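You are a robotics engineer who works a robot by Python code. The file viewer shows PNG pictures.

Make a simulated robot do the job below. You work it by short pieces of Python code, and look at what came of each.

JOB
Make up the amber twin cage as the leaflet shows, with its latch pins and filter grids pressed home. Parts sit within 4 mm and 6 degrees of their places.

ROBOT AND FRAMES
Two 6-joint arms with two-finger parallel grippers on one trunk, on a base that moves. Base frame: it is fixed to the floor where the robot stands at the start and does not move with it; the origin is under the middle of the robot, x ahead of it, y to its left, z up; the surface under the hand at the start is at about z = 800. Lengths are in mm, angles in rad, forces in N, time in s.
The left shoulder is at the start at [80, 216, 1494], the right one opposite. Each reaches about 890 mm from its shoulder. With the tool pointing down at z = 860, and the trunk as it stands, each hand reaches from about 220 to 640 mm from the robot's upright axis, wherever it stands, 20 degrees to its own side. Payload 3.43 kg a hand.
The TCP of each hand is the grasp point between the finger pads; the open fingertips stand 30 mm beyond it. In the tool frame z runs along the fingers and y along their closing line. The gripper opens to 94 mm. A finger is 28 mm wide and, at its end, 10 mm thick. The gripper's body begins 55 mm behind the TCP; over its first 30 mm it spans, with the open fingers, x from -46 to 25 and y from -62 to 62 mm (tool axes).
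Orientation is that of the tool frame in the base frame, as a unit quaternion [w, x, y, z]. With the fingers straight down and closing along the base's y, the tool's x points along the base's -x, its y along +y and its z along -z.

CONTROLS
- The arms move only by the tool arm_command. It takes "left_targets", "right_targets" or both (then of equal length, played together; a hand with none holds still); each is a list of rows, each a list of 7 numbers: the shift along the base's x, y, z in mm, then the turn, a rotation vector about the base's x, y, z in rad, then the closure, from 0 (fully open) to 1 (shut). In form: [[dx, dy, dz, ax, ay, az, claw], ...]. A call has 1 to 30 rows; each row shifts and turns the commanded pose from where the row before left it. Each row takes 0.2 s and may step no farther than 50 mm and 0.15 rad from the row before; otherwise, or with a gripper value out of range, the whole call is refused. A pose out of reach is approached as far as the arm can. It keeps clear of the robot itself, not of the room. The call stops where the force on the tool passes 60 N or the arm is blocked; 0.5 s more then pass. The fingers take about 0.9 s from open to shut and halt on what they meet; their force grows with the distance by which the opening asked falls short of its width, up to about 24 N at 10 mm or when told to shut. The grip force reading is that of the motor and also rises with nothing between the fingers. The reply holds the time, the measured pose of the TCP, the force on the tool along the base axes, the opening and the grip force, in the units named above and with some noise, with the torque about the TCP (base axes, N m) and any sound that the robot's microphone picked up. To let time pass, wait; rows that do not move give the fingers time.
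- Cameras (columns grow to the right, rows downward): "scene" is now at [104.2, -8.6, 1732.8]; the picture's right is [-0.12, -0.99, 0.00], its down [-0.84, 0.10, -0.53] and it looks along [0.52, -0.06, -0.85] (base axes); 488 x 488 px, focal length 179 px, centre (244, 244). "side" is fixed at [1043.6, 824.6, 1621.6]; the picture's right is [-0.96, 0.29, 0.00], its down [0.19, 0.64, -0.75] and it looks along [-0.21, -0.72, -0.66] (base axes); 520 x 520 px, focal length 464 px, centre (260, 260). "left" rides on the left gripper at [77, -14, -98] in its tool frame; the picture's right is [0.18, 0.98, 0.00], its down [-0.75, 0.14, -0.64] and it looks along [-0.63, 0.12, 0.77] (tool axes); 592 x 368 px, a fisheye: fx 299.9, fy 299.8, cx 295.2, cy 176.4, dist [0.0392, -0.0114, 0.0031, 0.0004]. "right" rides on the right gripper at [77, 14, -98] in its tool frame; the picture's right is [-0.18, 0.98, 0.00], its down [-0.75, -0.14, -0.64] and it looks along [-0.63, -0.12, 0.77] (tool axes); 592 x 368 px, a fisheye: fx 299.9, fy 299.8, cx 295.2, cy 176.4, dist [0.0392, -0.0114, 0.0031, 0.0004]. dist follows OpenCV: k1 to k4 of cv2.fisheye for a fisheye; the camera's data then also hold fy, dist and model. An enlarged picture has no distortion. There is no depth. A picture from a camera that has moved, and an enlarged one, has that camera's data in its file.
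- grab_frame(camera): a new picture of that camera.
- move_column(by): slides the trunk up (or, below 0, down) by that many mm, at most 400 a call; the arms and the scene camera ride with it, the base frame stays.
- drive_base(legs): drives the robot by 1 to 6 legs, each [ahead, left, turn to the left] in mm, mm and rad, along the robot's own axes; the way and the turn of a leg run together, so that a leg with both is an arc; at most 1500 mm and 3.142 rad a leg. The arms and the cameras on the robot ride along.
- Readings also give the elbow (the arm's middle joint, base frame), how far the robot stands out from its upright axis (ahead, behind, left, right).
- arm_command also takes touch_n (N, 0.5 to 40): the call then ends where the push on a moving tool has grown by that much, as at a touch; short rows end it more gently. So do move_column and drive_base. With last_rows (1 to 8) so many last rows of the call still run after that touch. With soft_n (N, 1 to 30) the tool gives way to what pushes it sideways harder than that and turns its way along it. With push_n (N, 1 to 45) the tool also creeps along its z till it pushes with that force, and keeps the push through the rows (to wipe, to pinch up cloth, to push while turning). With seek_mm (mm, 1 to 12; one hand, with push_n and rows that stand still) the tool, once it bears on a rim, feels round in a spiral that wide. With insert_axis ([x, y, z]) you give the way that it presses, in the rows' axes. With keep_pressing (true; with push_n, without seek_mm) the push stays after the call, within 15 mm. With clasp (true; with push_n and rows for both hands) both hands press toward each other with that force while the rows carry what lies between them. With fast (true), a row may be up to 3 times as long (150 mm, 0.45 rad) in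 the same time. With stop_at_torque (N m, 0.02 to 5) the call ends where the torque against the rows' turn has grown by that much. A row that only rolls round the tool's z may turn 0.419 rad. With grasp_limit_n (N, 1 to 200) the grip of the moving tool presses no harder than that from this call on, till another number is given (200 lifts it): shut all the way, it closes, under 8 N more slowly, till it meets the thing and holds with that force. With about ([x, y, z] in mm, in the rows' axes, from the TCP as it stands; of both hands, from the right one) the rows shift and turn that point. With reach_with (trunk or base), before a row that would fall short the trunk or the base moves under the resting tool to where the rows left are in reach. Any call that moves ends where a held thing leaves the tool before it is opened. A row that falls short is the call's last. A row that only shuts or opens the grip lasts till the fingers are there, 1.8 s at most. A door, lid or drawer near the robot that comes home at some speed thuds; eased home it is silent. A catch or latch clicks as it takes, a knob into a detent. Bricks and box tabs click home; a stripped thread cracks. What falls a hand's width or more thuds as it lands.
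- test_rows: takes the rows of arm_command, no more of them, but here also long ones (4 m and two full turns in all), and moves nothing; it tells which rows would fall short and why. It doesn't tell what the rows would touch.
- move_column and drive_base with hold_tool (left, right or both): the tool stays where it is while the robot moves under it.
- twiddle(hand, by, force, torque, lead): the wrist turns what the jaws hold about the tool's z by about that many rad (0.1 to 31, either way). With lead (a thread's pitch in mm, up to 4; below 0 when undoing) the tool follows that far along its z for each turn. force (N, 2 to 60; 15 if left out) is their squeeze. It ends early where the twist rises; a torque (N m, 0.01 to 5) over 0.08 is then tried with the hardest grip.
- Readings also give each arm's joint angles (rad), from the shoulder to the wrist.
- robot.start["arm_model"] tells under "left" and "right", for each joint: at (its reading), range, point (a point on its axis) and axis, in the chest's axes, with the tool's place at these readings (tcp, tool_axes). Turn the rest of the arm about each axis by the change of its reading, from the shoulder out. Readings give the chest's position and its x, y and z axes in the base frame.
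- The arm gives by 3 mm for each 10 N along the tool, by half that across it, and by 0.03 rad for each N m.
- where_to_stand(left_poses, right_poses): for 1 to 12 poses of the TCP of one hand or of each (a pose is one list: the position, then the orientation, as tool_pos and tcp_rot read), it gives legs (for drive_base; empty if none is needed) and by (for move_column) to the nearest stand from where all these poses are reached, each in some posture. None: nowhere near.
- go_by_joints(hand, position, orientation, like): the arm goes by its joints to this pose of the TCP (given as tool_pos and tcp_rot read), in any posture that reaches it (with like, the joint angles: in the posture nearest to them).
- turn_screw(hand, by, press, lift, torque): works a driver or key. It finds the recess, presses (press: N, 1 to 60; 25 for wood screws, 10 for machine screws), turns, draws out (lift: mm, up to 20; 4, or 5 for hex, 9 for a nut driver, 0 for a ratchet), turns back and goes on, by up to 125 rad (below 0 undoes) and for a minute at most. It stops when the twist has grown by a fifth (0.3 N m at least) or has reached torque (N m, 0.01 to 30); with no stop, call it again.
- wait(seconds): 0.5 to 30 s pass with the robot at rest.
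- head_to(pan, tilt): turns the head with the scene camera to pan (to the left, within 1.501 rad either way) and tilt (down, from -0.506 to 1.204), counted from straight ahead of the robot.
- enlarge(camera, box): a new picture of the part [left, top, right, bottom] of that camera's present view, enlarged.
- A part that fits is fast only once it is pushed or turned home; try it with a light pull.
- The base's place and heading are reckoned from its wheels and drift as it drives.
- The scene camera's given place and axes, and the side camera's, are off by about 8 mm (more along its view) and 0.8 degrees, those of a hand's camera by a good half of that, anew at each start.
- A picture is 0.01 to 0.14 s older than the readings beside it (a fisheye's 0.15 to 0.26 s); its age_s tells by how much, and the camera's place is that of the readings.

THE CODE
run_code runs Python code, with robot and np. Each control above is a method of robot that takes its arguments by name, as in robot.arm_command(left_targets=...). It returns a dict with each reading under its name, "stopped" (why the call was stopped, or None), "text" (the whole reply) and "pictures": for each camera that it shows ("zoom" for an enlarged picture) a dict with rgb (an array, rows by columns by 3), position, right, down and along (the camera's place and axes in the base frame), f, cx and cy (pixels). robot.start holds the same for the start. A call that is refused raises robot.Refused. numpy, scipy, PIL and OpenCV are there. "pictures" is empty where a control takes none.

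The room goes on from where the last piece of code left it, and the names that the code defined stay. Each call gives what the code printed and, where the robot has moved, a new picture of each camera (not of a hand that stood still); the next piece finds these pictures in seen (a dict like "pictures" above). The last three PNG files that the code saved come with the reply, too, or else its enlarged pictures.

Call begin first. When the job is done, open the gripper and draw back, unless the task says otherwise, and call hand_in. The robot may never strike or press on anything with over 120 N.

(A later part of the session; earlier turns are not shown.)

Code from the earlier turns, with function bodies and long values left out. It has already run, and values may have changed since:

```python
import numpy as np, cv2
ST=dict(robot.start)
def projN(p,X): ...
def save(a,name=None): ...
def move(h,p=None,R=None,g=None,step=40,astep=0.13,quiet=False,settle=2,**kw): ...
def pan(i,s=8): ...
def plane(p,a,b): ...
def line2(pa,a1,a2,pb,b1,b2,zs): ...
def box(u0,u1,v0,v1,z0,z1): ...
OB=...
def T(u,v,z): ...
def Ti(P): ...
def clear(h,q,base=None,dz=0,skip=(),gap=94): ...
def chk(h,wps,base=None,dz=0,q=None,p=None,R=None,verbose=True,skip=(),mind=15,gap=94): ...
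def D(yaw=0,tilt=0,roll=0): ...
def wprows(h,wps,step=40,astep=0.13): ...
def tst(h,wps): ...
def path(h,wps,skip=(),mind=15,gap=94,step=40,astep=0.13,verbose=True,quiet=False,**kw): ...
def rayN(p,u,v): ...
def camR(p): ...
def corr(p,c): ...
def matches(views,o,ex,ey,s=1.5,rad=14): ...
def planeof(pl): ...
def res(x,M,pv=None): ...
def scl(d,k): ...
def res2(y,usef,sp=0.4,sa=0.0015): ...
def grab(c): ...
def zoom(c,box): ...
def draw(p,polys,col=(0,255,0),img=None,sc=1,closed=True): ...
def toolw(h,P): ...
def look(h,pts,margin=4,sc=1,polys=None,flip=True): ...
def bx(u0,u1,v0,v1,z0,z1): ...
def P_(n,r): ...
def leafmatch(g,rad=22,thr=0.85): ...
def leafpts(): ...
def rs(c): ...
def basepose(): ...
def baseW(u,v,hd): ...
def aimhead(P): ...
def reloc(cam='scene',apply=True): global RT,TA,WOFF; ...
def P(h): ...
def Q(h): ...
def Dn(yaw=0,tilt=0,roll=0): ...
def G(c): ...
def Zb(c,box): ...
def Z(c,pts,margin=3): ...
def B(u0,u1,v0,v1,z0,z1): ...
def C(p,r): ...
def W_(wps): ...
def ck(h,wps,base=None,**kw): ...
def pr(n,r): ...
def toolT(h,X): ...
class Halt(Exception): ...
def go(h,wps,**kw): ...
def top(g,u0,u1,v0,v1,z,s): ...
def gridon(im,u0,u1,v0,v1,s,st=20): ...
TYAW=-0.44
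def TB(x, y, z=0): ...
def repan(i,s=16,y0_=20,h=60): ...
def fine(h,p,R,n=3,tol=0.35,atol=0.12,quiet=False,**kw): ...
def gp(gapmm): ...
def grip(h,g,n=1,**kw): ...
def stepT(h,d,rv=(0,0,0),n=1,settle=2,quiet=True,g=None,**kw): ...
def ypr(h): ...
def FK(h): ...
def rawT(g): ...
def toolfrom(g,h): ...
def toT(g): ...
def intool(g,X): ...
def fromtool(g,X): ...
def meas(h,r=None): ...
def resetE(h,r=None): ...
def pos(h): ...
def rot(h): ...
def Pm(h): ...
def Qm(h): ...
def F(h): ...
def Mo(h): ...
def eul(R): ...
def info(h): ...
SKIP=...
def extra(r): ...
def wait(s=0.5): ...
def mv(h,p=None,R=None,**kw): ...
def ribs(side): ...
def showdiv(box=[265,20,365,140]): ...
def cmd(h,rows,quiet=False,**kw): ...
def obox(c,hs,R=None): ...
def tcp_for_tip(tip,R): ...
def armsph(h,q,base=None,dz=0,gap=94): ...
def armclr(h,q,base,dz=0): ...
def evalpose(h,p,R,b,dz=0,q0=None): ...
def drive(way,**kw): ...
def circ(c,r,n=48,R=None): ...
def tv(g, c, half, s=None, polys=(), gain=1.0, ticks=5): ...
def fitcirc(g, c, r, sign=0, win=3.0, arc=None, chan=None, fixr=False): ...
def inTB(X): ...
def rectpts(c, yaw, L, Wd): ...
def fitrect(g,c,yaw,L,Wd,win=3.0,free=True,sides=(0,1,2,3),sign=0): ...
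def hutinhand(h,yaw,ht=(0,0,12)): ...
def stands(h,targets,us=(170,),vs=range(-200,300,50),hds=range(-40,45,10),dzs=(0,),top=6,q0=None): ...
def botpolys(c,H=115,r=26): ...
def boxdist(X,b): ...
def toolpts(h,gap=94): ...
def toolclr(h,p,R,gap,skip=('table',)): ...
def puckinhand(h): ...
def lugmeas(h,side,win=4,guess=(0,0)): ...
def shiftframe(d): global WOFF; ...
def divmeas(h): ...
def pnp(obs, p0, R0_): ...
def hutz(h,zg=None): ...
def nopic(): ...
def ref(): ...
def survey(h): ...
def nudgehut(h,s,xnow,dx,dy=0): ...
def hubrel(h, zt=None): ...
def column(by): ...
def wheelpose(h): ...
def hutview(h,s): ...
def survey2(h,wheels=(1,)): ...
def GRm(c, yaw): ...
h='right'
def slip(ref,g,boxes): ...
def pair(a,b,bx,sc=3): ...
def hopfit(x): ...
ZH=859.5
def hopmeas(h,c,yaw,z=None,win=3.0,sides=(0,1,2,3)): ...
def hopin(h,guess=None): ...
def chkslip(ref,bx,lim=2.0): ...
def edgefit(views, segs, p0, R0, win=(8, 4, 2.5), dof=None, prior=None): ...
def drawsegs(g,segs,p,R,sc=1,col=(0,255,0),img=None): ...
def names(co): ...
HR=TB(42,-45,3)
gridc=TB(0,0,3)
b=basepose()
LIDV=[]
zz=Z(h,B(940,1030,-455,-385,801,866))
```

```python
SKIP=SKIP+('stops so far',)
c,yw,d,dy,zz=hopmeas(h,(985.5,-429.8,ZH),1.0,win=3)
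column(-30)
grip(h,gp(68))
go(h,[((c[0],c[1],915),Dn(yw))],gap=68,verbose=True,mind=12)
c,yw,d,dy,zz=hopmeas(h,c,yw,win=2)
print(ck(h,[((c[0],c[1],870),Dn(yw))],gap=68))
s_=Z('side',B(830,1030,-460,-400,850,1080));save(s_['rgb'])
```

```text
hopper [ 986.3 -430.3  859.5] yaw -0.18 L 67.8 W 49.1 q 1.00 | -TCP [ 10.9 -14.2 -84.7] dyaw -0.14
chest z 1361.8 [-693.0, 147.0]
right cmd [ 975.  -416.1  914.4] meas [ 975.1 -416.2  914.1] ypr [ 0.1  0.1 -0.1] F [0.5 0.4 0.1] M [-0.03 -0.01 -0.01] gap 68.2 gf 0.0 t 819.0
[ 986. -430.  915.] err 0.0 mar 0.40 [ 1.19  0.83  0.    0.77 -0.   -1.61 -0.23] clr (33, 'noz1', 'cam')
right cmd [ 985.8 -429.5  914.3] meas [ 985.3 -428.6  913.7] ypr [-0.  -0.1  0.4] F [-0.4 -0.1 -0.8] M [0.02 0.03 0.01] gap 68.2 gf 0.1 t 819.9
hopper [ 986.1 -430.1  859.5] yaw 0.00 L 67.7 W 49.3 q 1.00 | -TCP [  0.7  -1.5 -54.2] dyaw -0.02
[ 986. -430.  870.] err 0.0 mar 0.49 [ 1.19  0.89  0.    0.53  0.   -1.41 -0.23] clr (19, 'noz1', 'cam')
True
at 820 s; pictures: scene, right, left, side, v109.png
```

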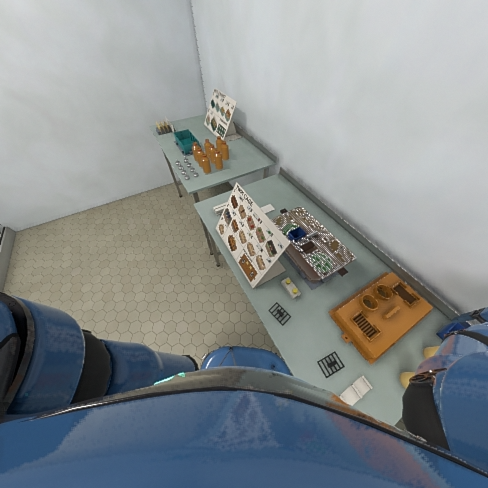

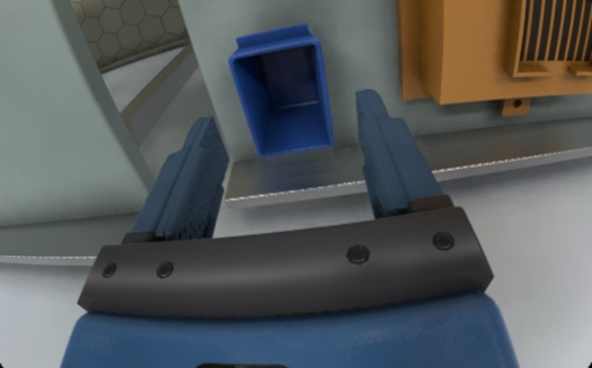

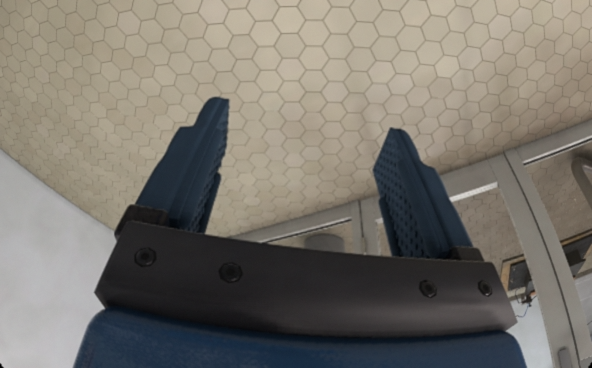

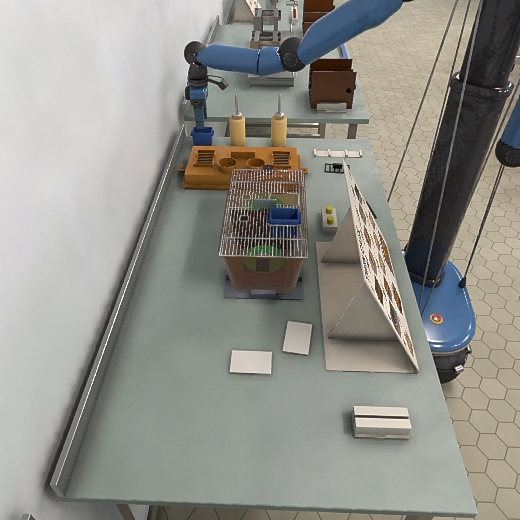

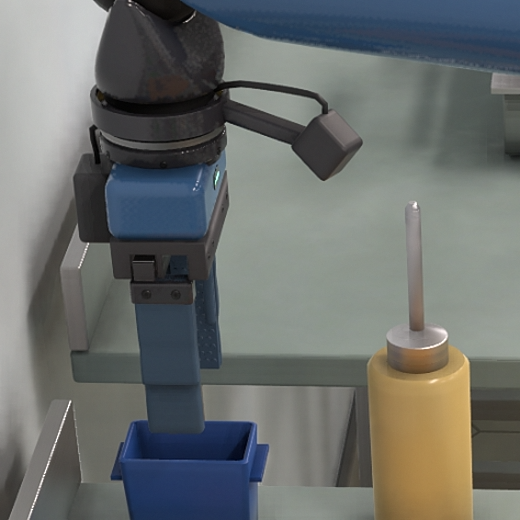

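```python
stepT(h,(0.3,-1.3,0))
r=stepT(h,(0,0,-43),n=5,touch_n=3,quiet=False)
assert not r['stopped']
c,yw,d,dy,zz=hopmeas(h,c,yw,win=2)
stepT(h,(d[0]-0.5,d[1],0))
grip(h,gp(54));grip(h,1.0,2)
href=G(h);HB=[(212,75,250,112),(300,62,345,95),(220,55,255,85)]
stepT(h,(0,0,8),n=3,quiet=False);chkslip(href,HB)
for by in(15,25,35):
    column(by);chkslip(href,HB)
```

```text
right cmd [ 986.  -430.6  871.7] meas [ 985.8 -430.4  872.5] ypr [ 0.  -0.   0.3] F [-0.6 -0.4 -0.5] M [0.07 0.01 0.  ] gap 68.2 gf 0.1 t 822.9
hopper [ 985.6 -430.   859.5] yaw -0.04 L 67.4 W 48.7 q 1.00 | -TCP [  0.2   0.  -12.8] dyaw -0.07
right cmd [ 985.7 -430.6  871.7] meas [ 985.6 -431.3  871.6] ypr [-0.  -0.1  0.3] F [ 0.2  0.1 -0.6] M [-0.01 -0.   -0.01] gap 54.4 gf 0.0 t 824.4
right cmd [ 985.7 -430.6  871.7] meas [ 985.6 -431.2  871.5] ypr [-0.  -0.1  0.3] F [-0.9 -0.8  0.5] M [ 0.01 -0.05  0.  ] gap 48.9 gf 23.9 t 825.6
right cmd [ 985.9 -431.1  879.8] meas [ 986.6 -432.3  880.1] ypr [-0.  -0.1  0.3] F [-0.9 -1.2 -1.2] M [ 0.02  0.01 -0.03] gap 48.9 gf 23.7 t 826.9
z 880 [(0.0, 0.0, 1.0), (0.0, 0.0, 1.0), (0.0, 0.0, 1.0)]
chest z 1376.5 [-708.0, 132.0]
z 894 [(0.0, 0.0, 1.0), (0.0, 0.0, 1.0), (0.0, 0.0, 0.99)]
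chest z 1400.1 [-733.0, 107.0]
z 920 [(0.25, 0.0, 0.98), (0.25, 0.0, 0.96), (0.0, 0.0, 0.99)]
chest z 1436.1 [-768.0, 72.0]
z 955 [(0.25, 0.0, 0.97), (0.0, 0.0, 0.94), (0.5, -0.25, 0.96)]
at 830 s; pictures: scene, right, left, side, 1729_zoom.png
```

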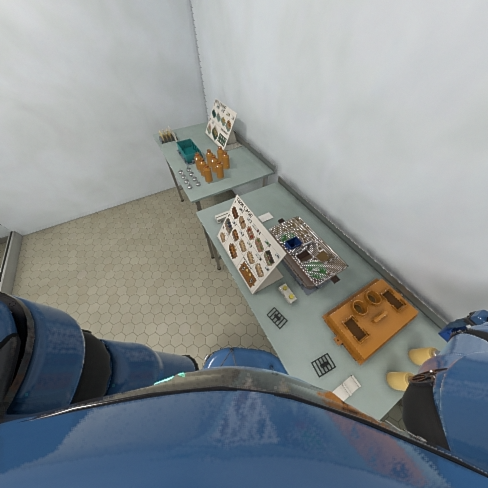

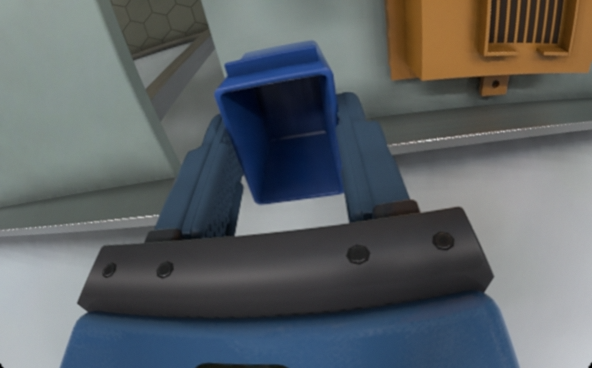

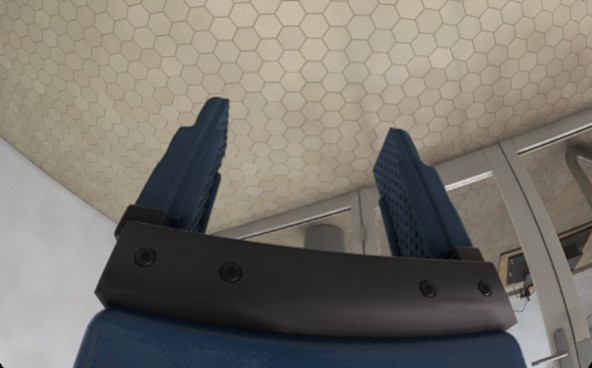

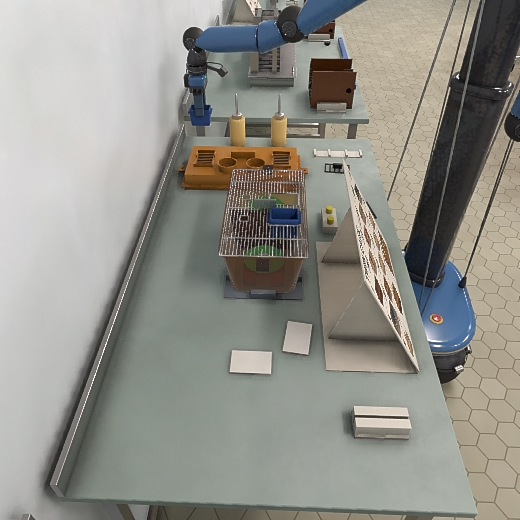

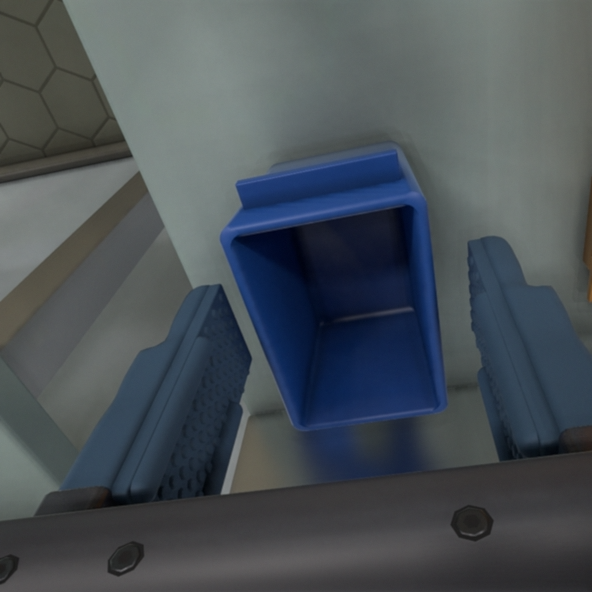

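```python
go(h,[((975,-380,965),Dn(0)),((950,-250,968),Dn(0))],gap=49,step=18,verbose=True,quiet=True);chkslip(href,HB)
go(h,[((915,-70,965),Dn(0))],gap=49,step=18,verbose=True,quiet=True);chkslip(href,HB)
for by in(30,35):
    column(by);chkslip(href,HB)
info(h)
```

```text
[ 975. -380.  965.] err 0.0 mar 0.39 [ 1.11  0.74  0.    0.88 -0.   -1.62 -0.15] clr (59, 'wall', 'body')
[ 950. -250.  968.] err 0.0 mar 0.29 [ 0.88  0.62  0.    1.1  -0.   -1.72  0.07] clr (67, 'lidtop', 'finger')
z 967 [(0.25, 0.0, 1.0), (-8.0, 1.25, 0.77), (0.0, 0.25, 0.96)]
[915. -70. 965.] err 0.0 mar 0.28 [ 0.56  0.65  0.    1.04 -0.   -1.69  0.4 ] clr (52, 'rimB', 'finger')
z 966 [(2.25, -0.25, 0.92), (0.0, 0.25, 0.93), (1.0, 0.0, 0.82)]
chest z 1466.5 [-798.0, 42.0]
z 996 [(0.5, 0.0, 0.93), (0.0, 0.25, 0.92), (1.25, 0.0, 0.75)]
chest z 1498.9 [-833.0, 7.0]
z 1030 [(0.25, -0.25, 0.99), (0.25, 0.0, 0.91), (0.25, 0.5, 0.78)]
right cmd [ 917.3  -70.3 1030.2] meas [ 917.3  -70.3 1030.2] ypr [-0.1 -0.1  0.1] F [ 0.2  0.6 -0.9] M [-0.01  0.02 -0.01] gap 48.9 gf 24.1 t 837.5
at 838 s; pictures: scene, right, left, side
```

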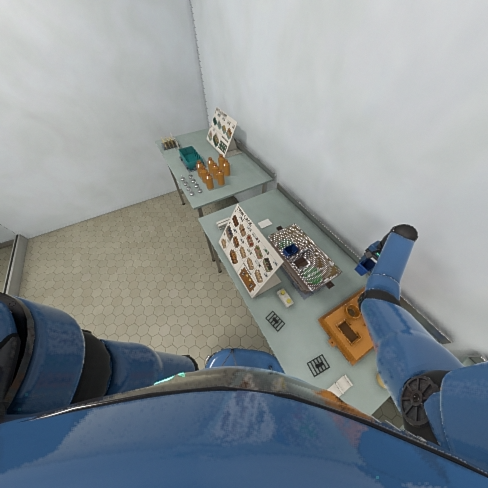

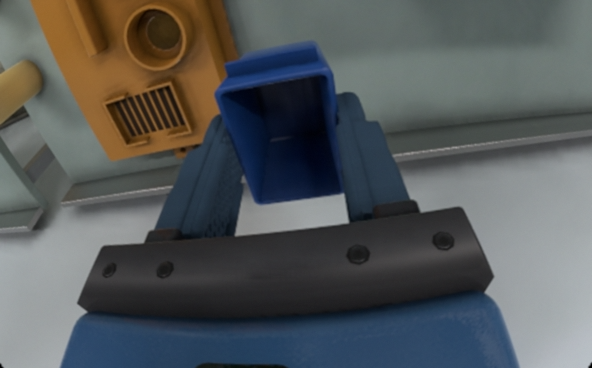

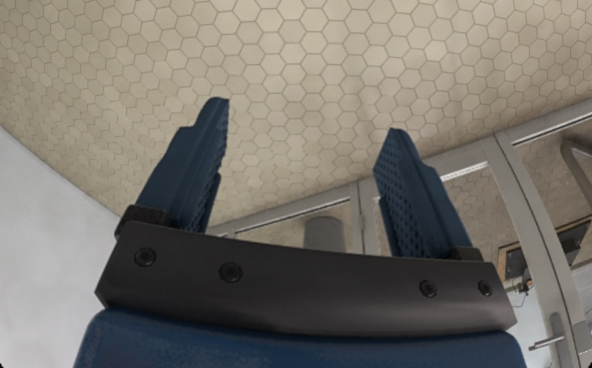

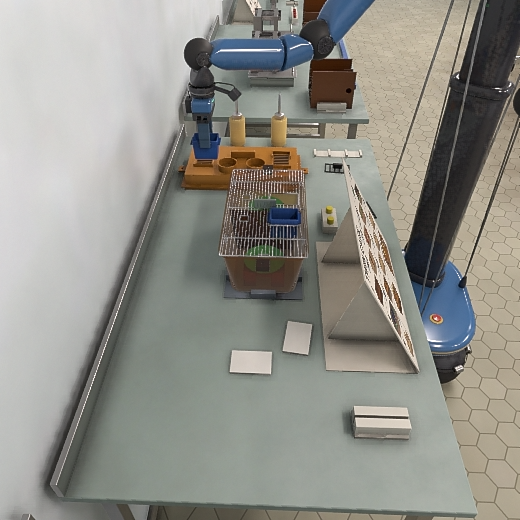

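```python
go(h,[((880,60,1032),Dn(TYAW)),((800,HR[1],1032),Dn(TYAW)),((HR[0],HR[1],1028),Dn(TYAW))],gap=49,step=18,verbose=True)
m,zb=hopin(h,np.array([0,0,12.]))
zz=Z(h,C(HR,60));print(zz['tool'][0],eul(zz['tool'][1]))
save(np.hstack([draw(zz,GRm(gridc,180+TYAW),sc=700/592),tv(zz,TB(42,-65,2),40,s=8.75,polys=GRm(TB(0,0,2),180+TYAW))]))
```

```text
[ 880.   60. 1032.] err 0.0 mar 0.33 [ 0.33  0.79  0.    0.8  -0.   -1.59  0.63] clr (63, 'grid', 'finger')
[ 800.  114. 1032.] err 0.0 mar 0.32 [ 0.18  0.67  0.    1.01 -0.   -1.68  0.79] clr (37, 'gridh', 'finger')
[ 703.  114. 1028.] err 0.0 mar 0.18 [ 0.04  0.46  0.    1.37 -0.   -1.82  0.92] clr (31, 'gridh', 'finger')
right cmd [ 703.2  113.6 1027.7] meas [ 703.4  113.6 1027.5] ypr [-0.5 -0.1 -0.1] F [ 1.1 -0.4 -0.7] M [-0.01 -0.03 -0.05] gap 48.9 gf 24.5 t 842.1
in hand [1.8 0.6 9.2] dyaw 0.01 L 72.2 W 48.5 q 1.00
[ 703.069  113.502 1027.571] [-0.554 -0.072 -0.096]
at 842 s; pictures: scene, right, side, v110.png
```

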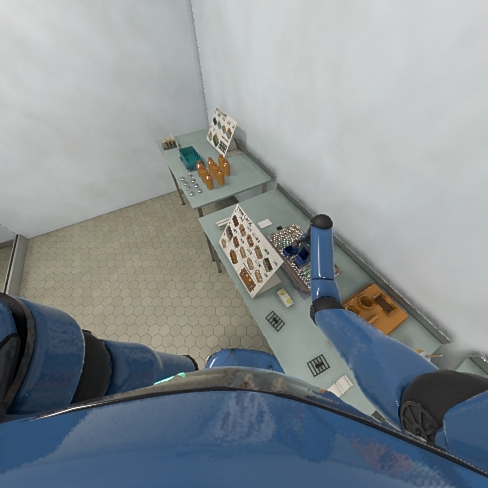

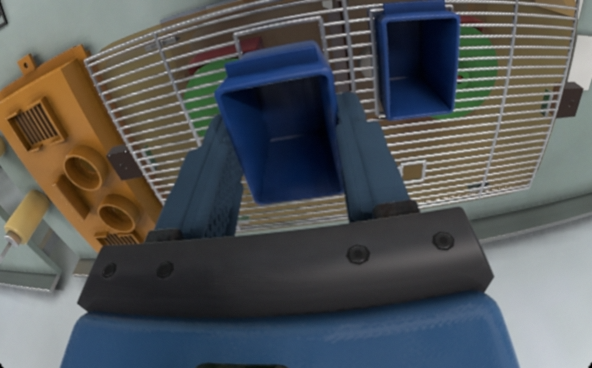

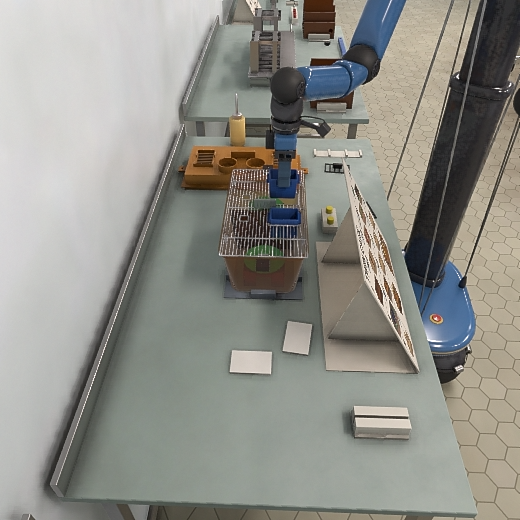

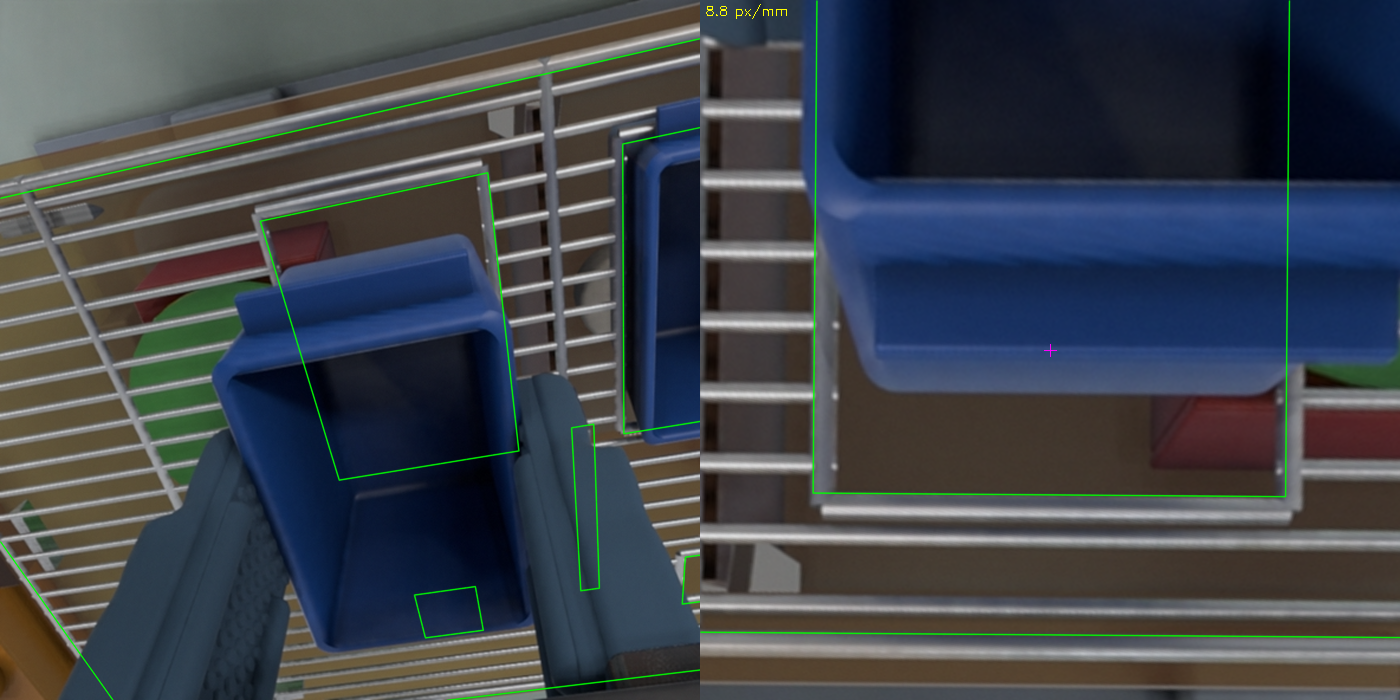

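```python
stepT(h,(-1.7,-0.7,0))
r=stepT(h,(0,0,-30),n=5,touch_n=3,quiet=False)
SB2=B(650,760,80,145,935,1000)
a=Z('side',SB2)['rgb'];zz=Z(h,C(HR,60))
save(np.hstack([cv2.resize(a,(700,700),interpolation=cv2.INTER_CUBIC),tv(zz,TB(42,-65,2),40,s=8.75)]))
```

```text
STOPPED: touch row 4/7
right cmd [ 701.5  112.9 1012.3] meas [ 703.8  113.1 1012.3] ypr [-0.5 -0.  -0. ] F [ 0.9  0.3 -0.4] M [ 0.01  0.03 -0.02] gap 48.9 gf 23.9 t 844.3
at 844 s; pictures: scene, right, side, v111.png
```

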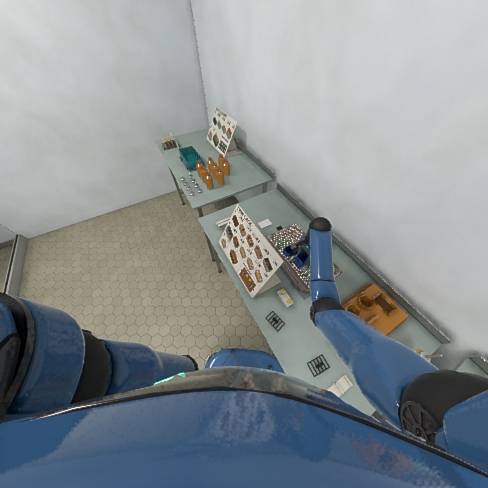

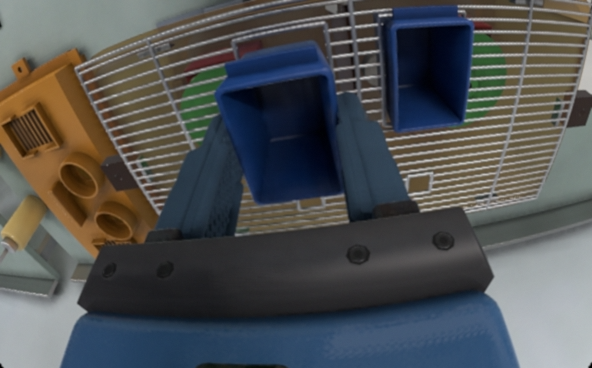

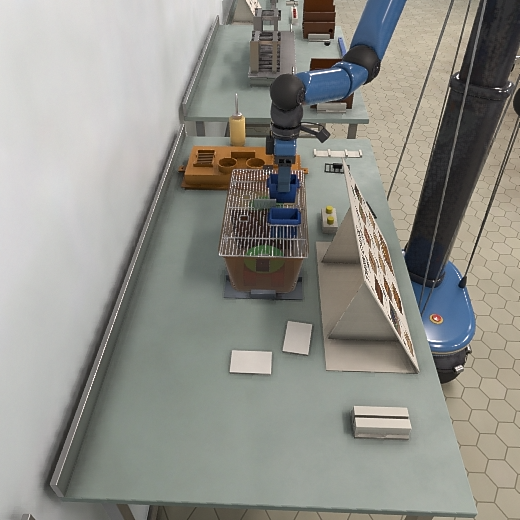

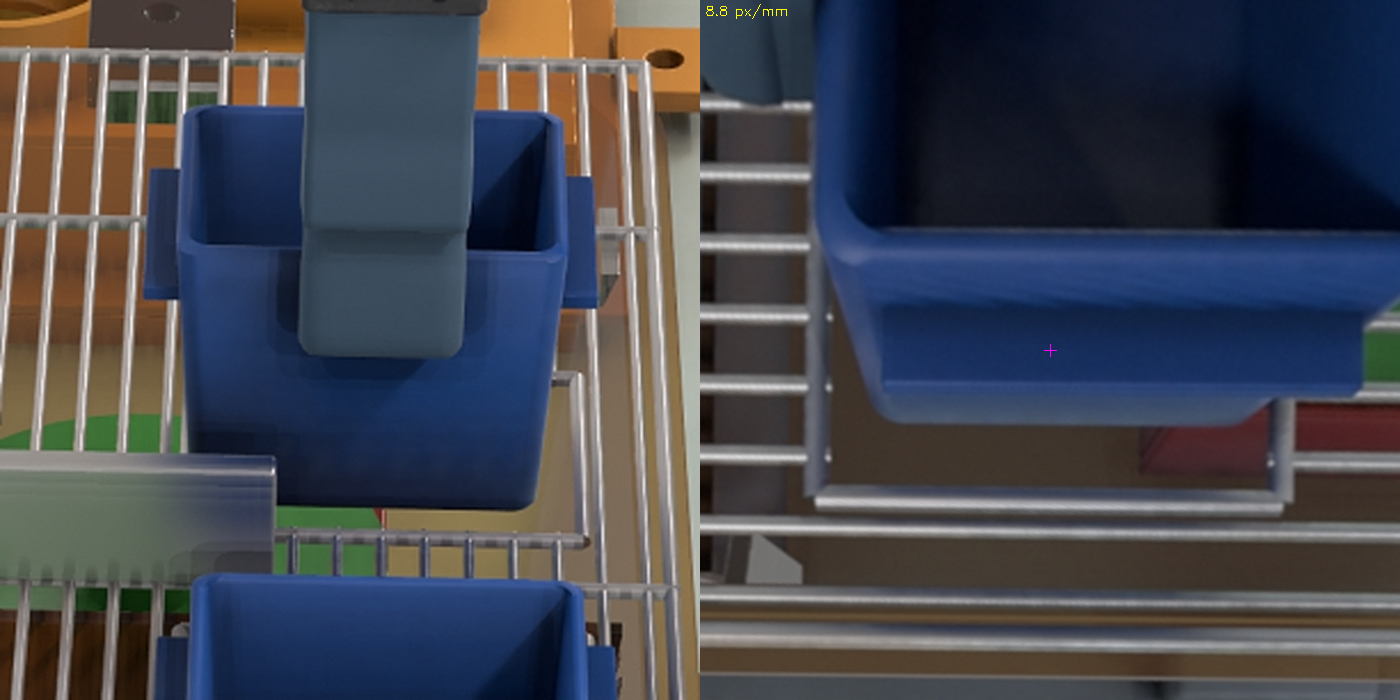

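```python
stepT(h,(0,0,3));stepT(h,(-3.0,0,0),quiet=False)
r=stepT(h,(0,0,-10),n=4,touch_n=3,quiet=False)
a=Z('side',SB2)['rgb'];zz=Z(h,C(HR,60))
save(np.hstack([cv2.resize(a,(700,700),interpolation=cv2.INTER_CUBIC),tv(zz,TB(42,-65,2),40,s=8.75)]))
```

```text
right cmd [ 699.   113.2 1015.4] meas [ 699.8  113.  1015.5] ypr [-0.5 -0.  -0.1] F [ 0.3  0.5 -1. ] M [0.01 0.   0.  ] gap 48.9 gf 24.2 t 845.7
right cmd [ 698.8  113.2 1005.4] meas [ 698.5  113.2 1005.5] ypr [-0.5 -0.   0.1] F [ 0.3 -0.  -0.2] M [-0.01 -0.   -0.03] gap 48.9 gf 23.9 t 847.1
at 847 s; pictures: scene, right, side, v112.png
```

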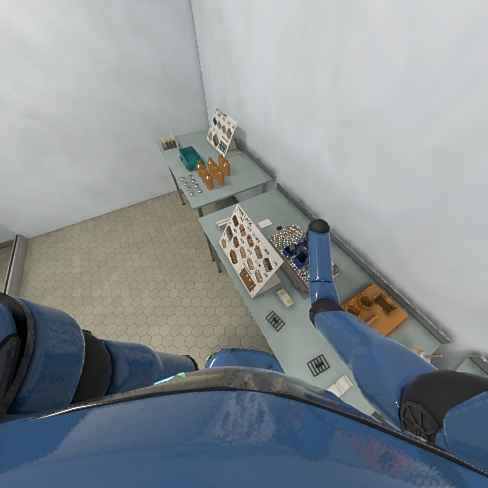

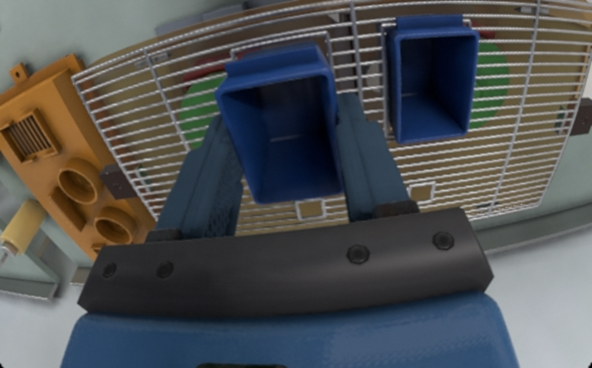

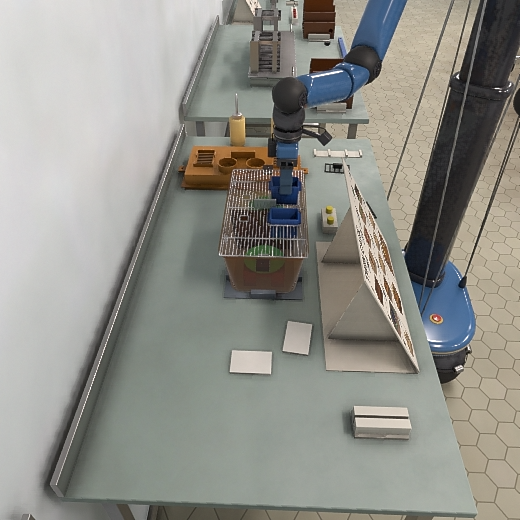

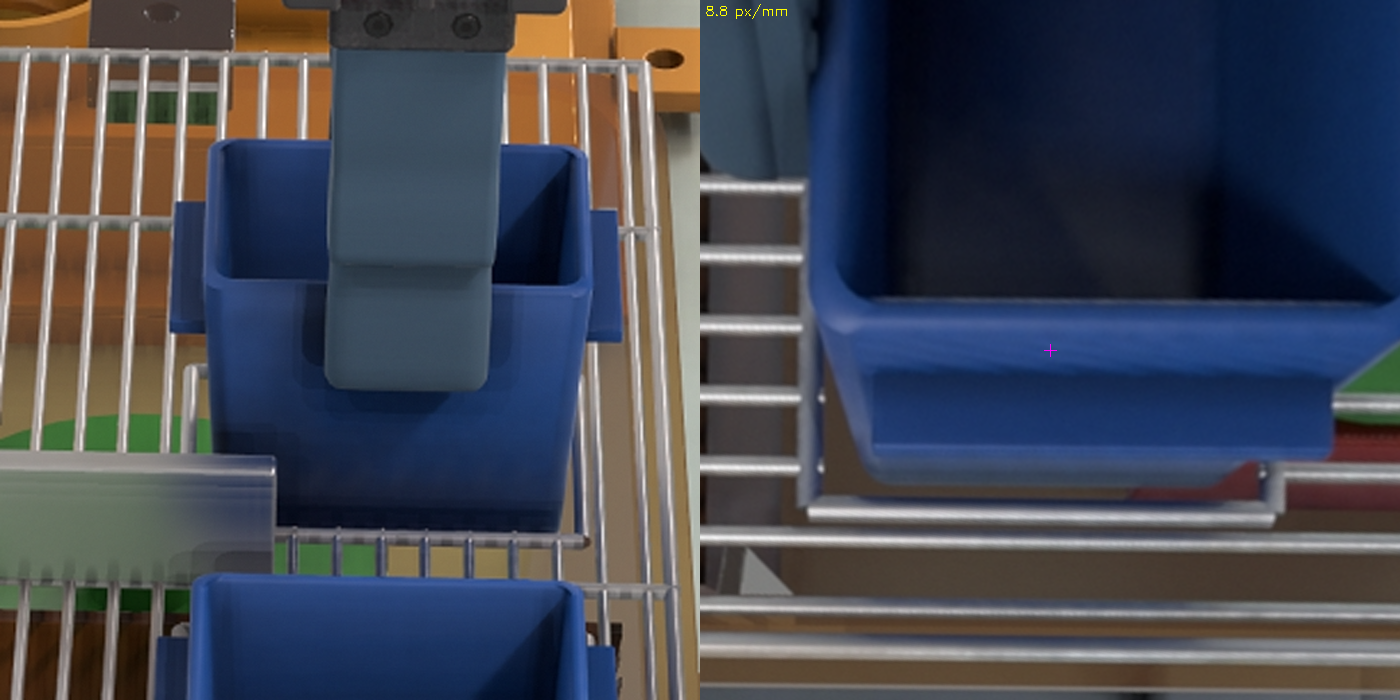

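```python
stepT(h,(1.2,0.9,0))
r=stepT(h,(0,0,-26),n=6,touch_n=3,quiet=False)
a=Z('side',SB2)['rgb'];zz=Z(h,C(HR,60))
save(np.hstack([cv2.resize(a,(700,700),interpolation=cv2.INTER_CUBIC),tv(zz,TB(42,-65,2),40,s=8.75)]))
```

```text
right cmd [699.7 114.3 979.3] meas [698.7 115.1 979. ] ypr [-0.6 -0.1 -0.1] F [-0.1 -1.2 -0.4] M [-0.03 -0.02 -0.03] gap 48.9 gf 23.4 t 849.6
at 850 s; pictures: scene, right, side, v113.png
```

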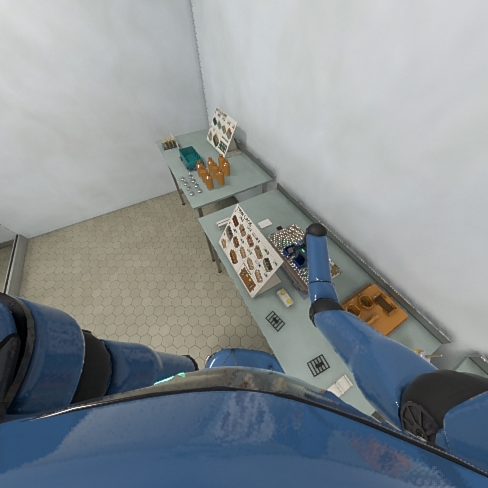

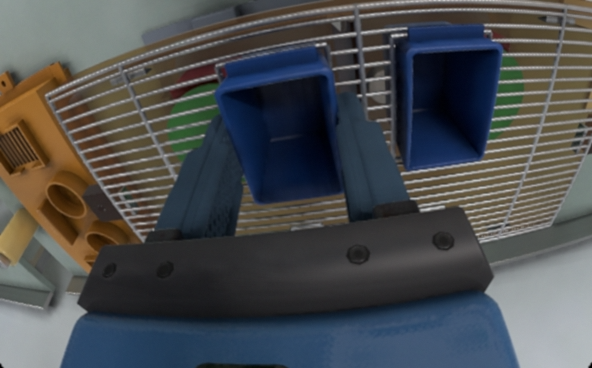

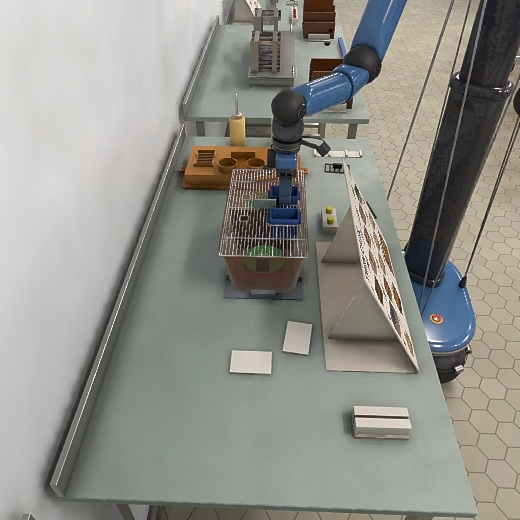

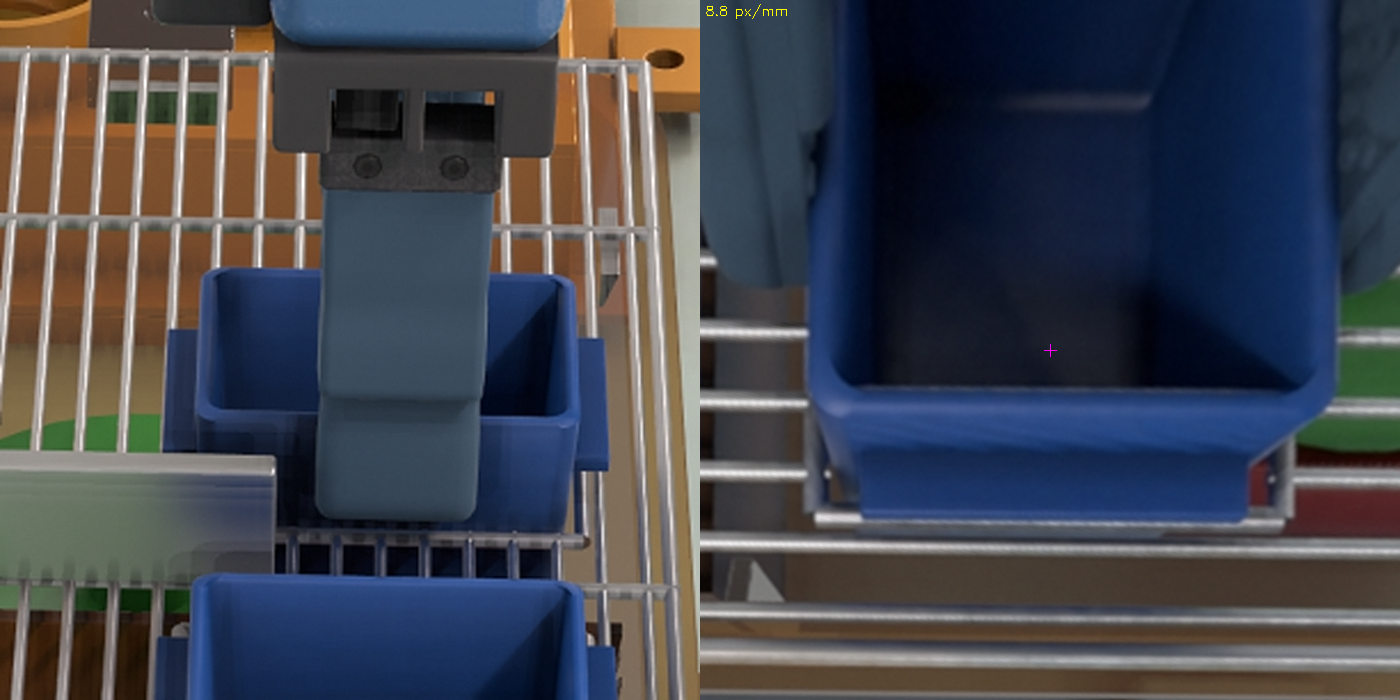

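```python
stepT(h,(1.0,-0.7,0))
r=stepT(h,(0,0,-5.5),n=3,touch_n=3,quiet=False)
grip(h,gp(52.5),2);wait(0.5);grip(h,gp(58),2)
stepT(h,(0,0,45),n=3,quiet=False)
a=Z('side',B(650,760,80,230,935,970))['rgb'];zz=Z(h,C(HR,50))
save(np.hstack([cv2.resize(a,(700,700),interpolation=cv2.INTER_CUBIC),tv(zz,TB(42,-45,3),50,s=7)]))
```

```text
right cmd [700.7 113.6 973.8] meas [700.  114.5 973.9] ypr [-0.5 -0.1  0. ] F [ 0.3  0.1 -0.9] M [-0.04 -0.    0.  ] gap 48.9 gf 24.0 t 851.5
right cmd [700.7 113.6 973.8] meas [700.3 114.8 974.2] ypr [-0.5 -0.1  0. ] F [-0.2  0.4  0.2] M [-0.02  0.02 -0.01] gap 53.0 gf 0.0 t 852.4
right cmd [700.7 113.6 973.8] meas [700.4 115.  973.8] ypr [-0.5 -0.1  0. ] F [-0.3  0.1 -0.5] M [-0.02  0.04 -0.04] gap 58.0 gf 0.0 t 853.9
right cmd [ 700.8  113.9 1018.9] meas [ 701.1  114.5 1019.2] ypr [-0.6 -0.1  0. ] F [ 0.2  0.8 -0.8] M [-0.02  0.    0.  ] gap 58.0 gf 0.1 t 855.0
at 855 s; pictures: scene, right, side, v114.png
```

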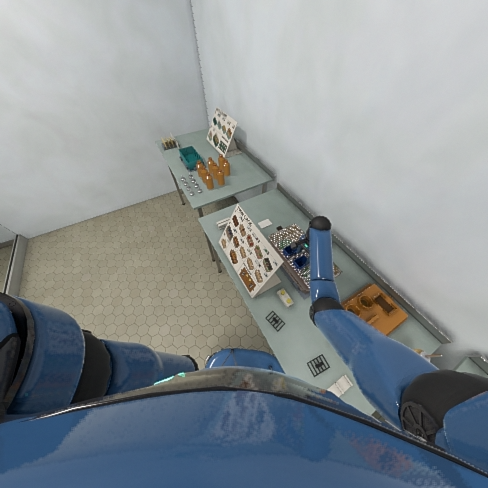

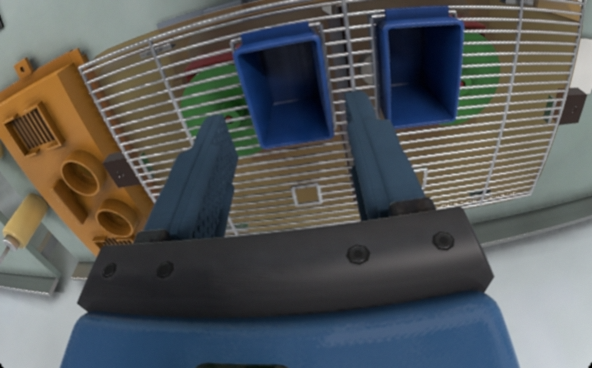

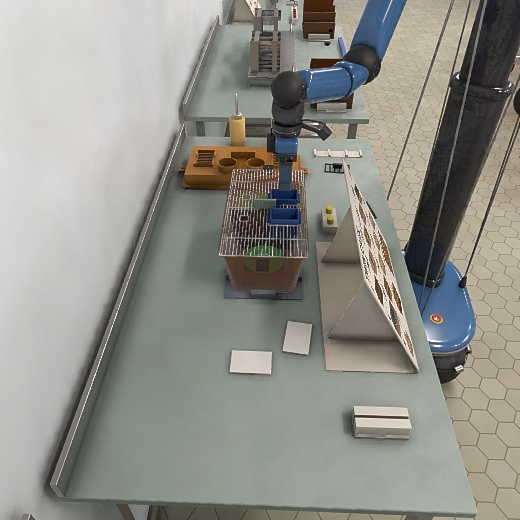

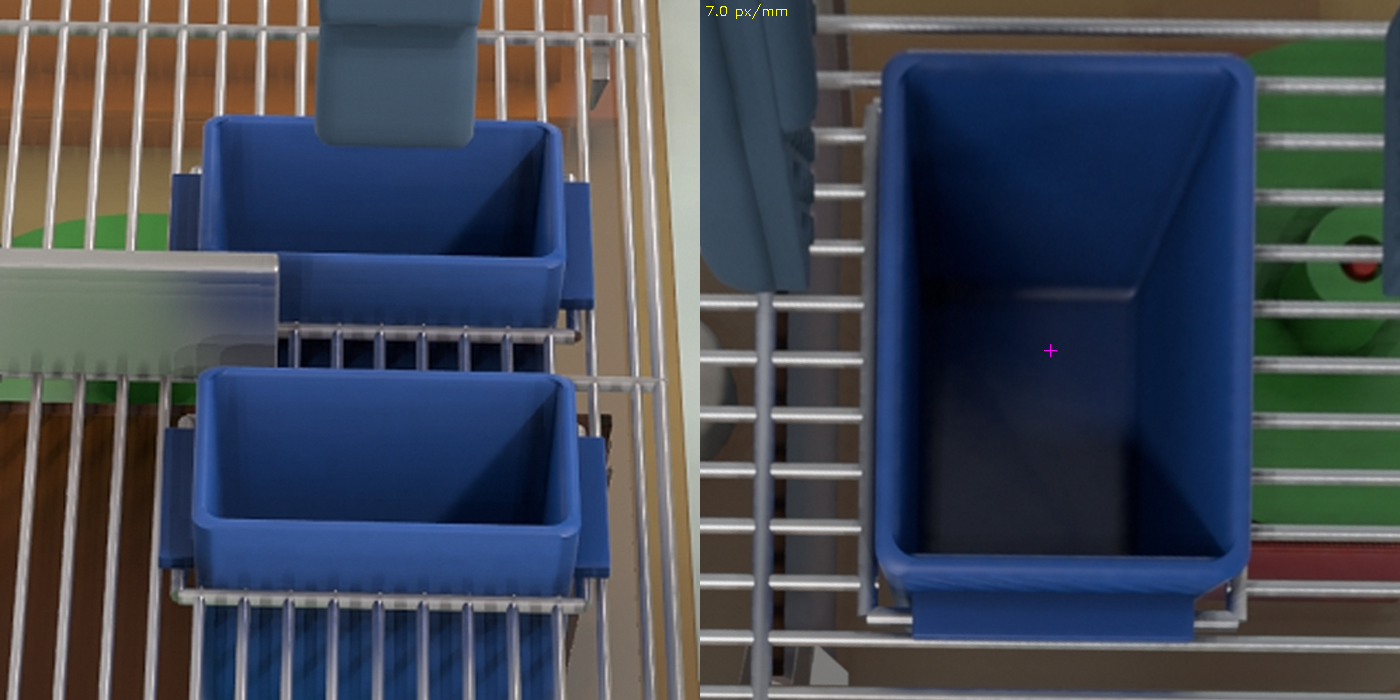

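```python
OB['hopR']=box(HR[0]-41,HR[0]+41,HR[1]-25,HR[1]+25,895,957)
grip(h,gp(94))
go(h,[((780,0,1040),Dn(0)),((840,-235,1040),Dn(0))],gap=94,verbose=False)
g=G(h);LIDV.append(g)
save(top(g,590,1070,-380,-100,847,2.2))
s_=Z('side',B(610,1050,-350,-130,801,872));save(cv2.resize(s_['rgb'],None,fx=2.2,fy=2.2,interpolation=cv2.INTER_CUBIC))
```

```text
right cmd [ 700.8  113.9 1018.9] meas [ 701.3  114.7 1018.9] ypr [-0.6 -0.1  0. ] F [-0.5  0.4  0.4] M [-0.02  0.   -0.02] gap 93.7 gf 0.1 t 856.0
right cmd [ 840.2 -234.2 1040.5] meas [ 840.8 -231.8 1042.1] ypr [ 0.   0.3 -0.2] F [ 0.2 -0.   0. ] M [-0.01 -0.01  0.03] gap 93.7 gf 0.1 t 859.0
at 859 s; pictures: scene, right, side, v115.png, v116.png
```

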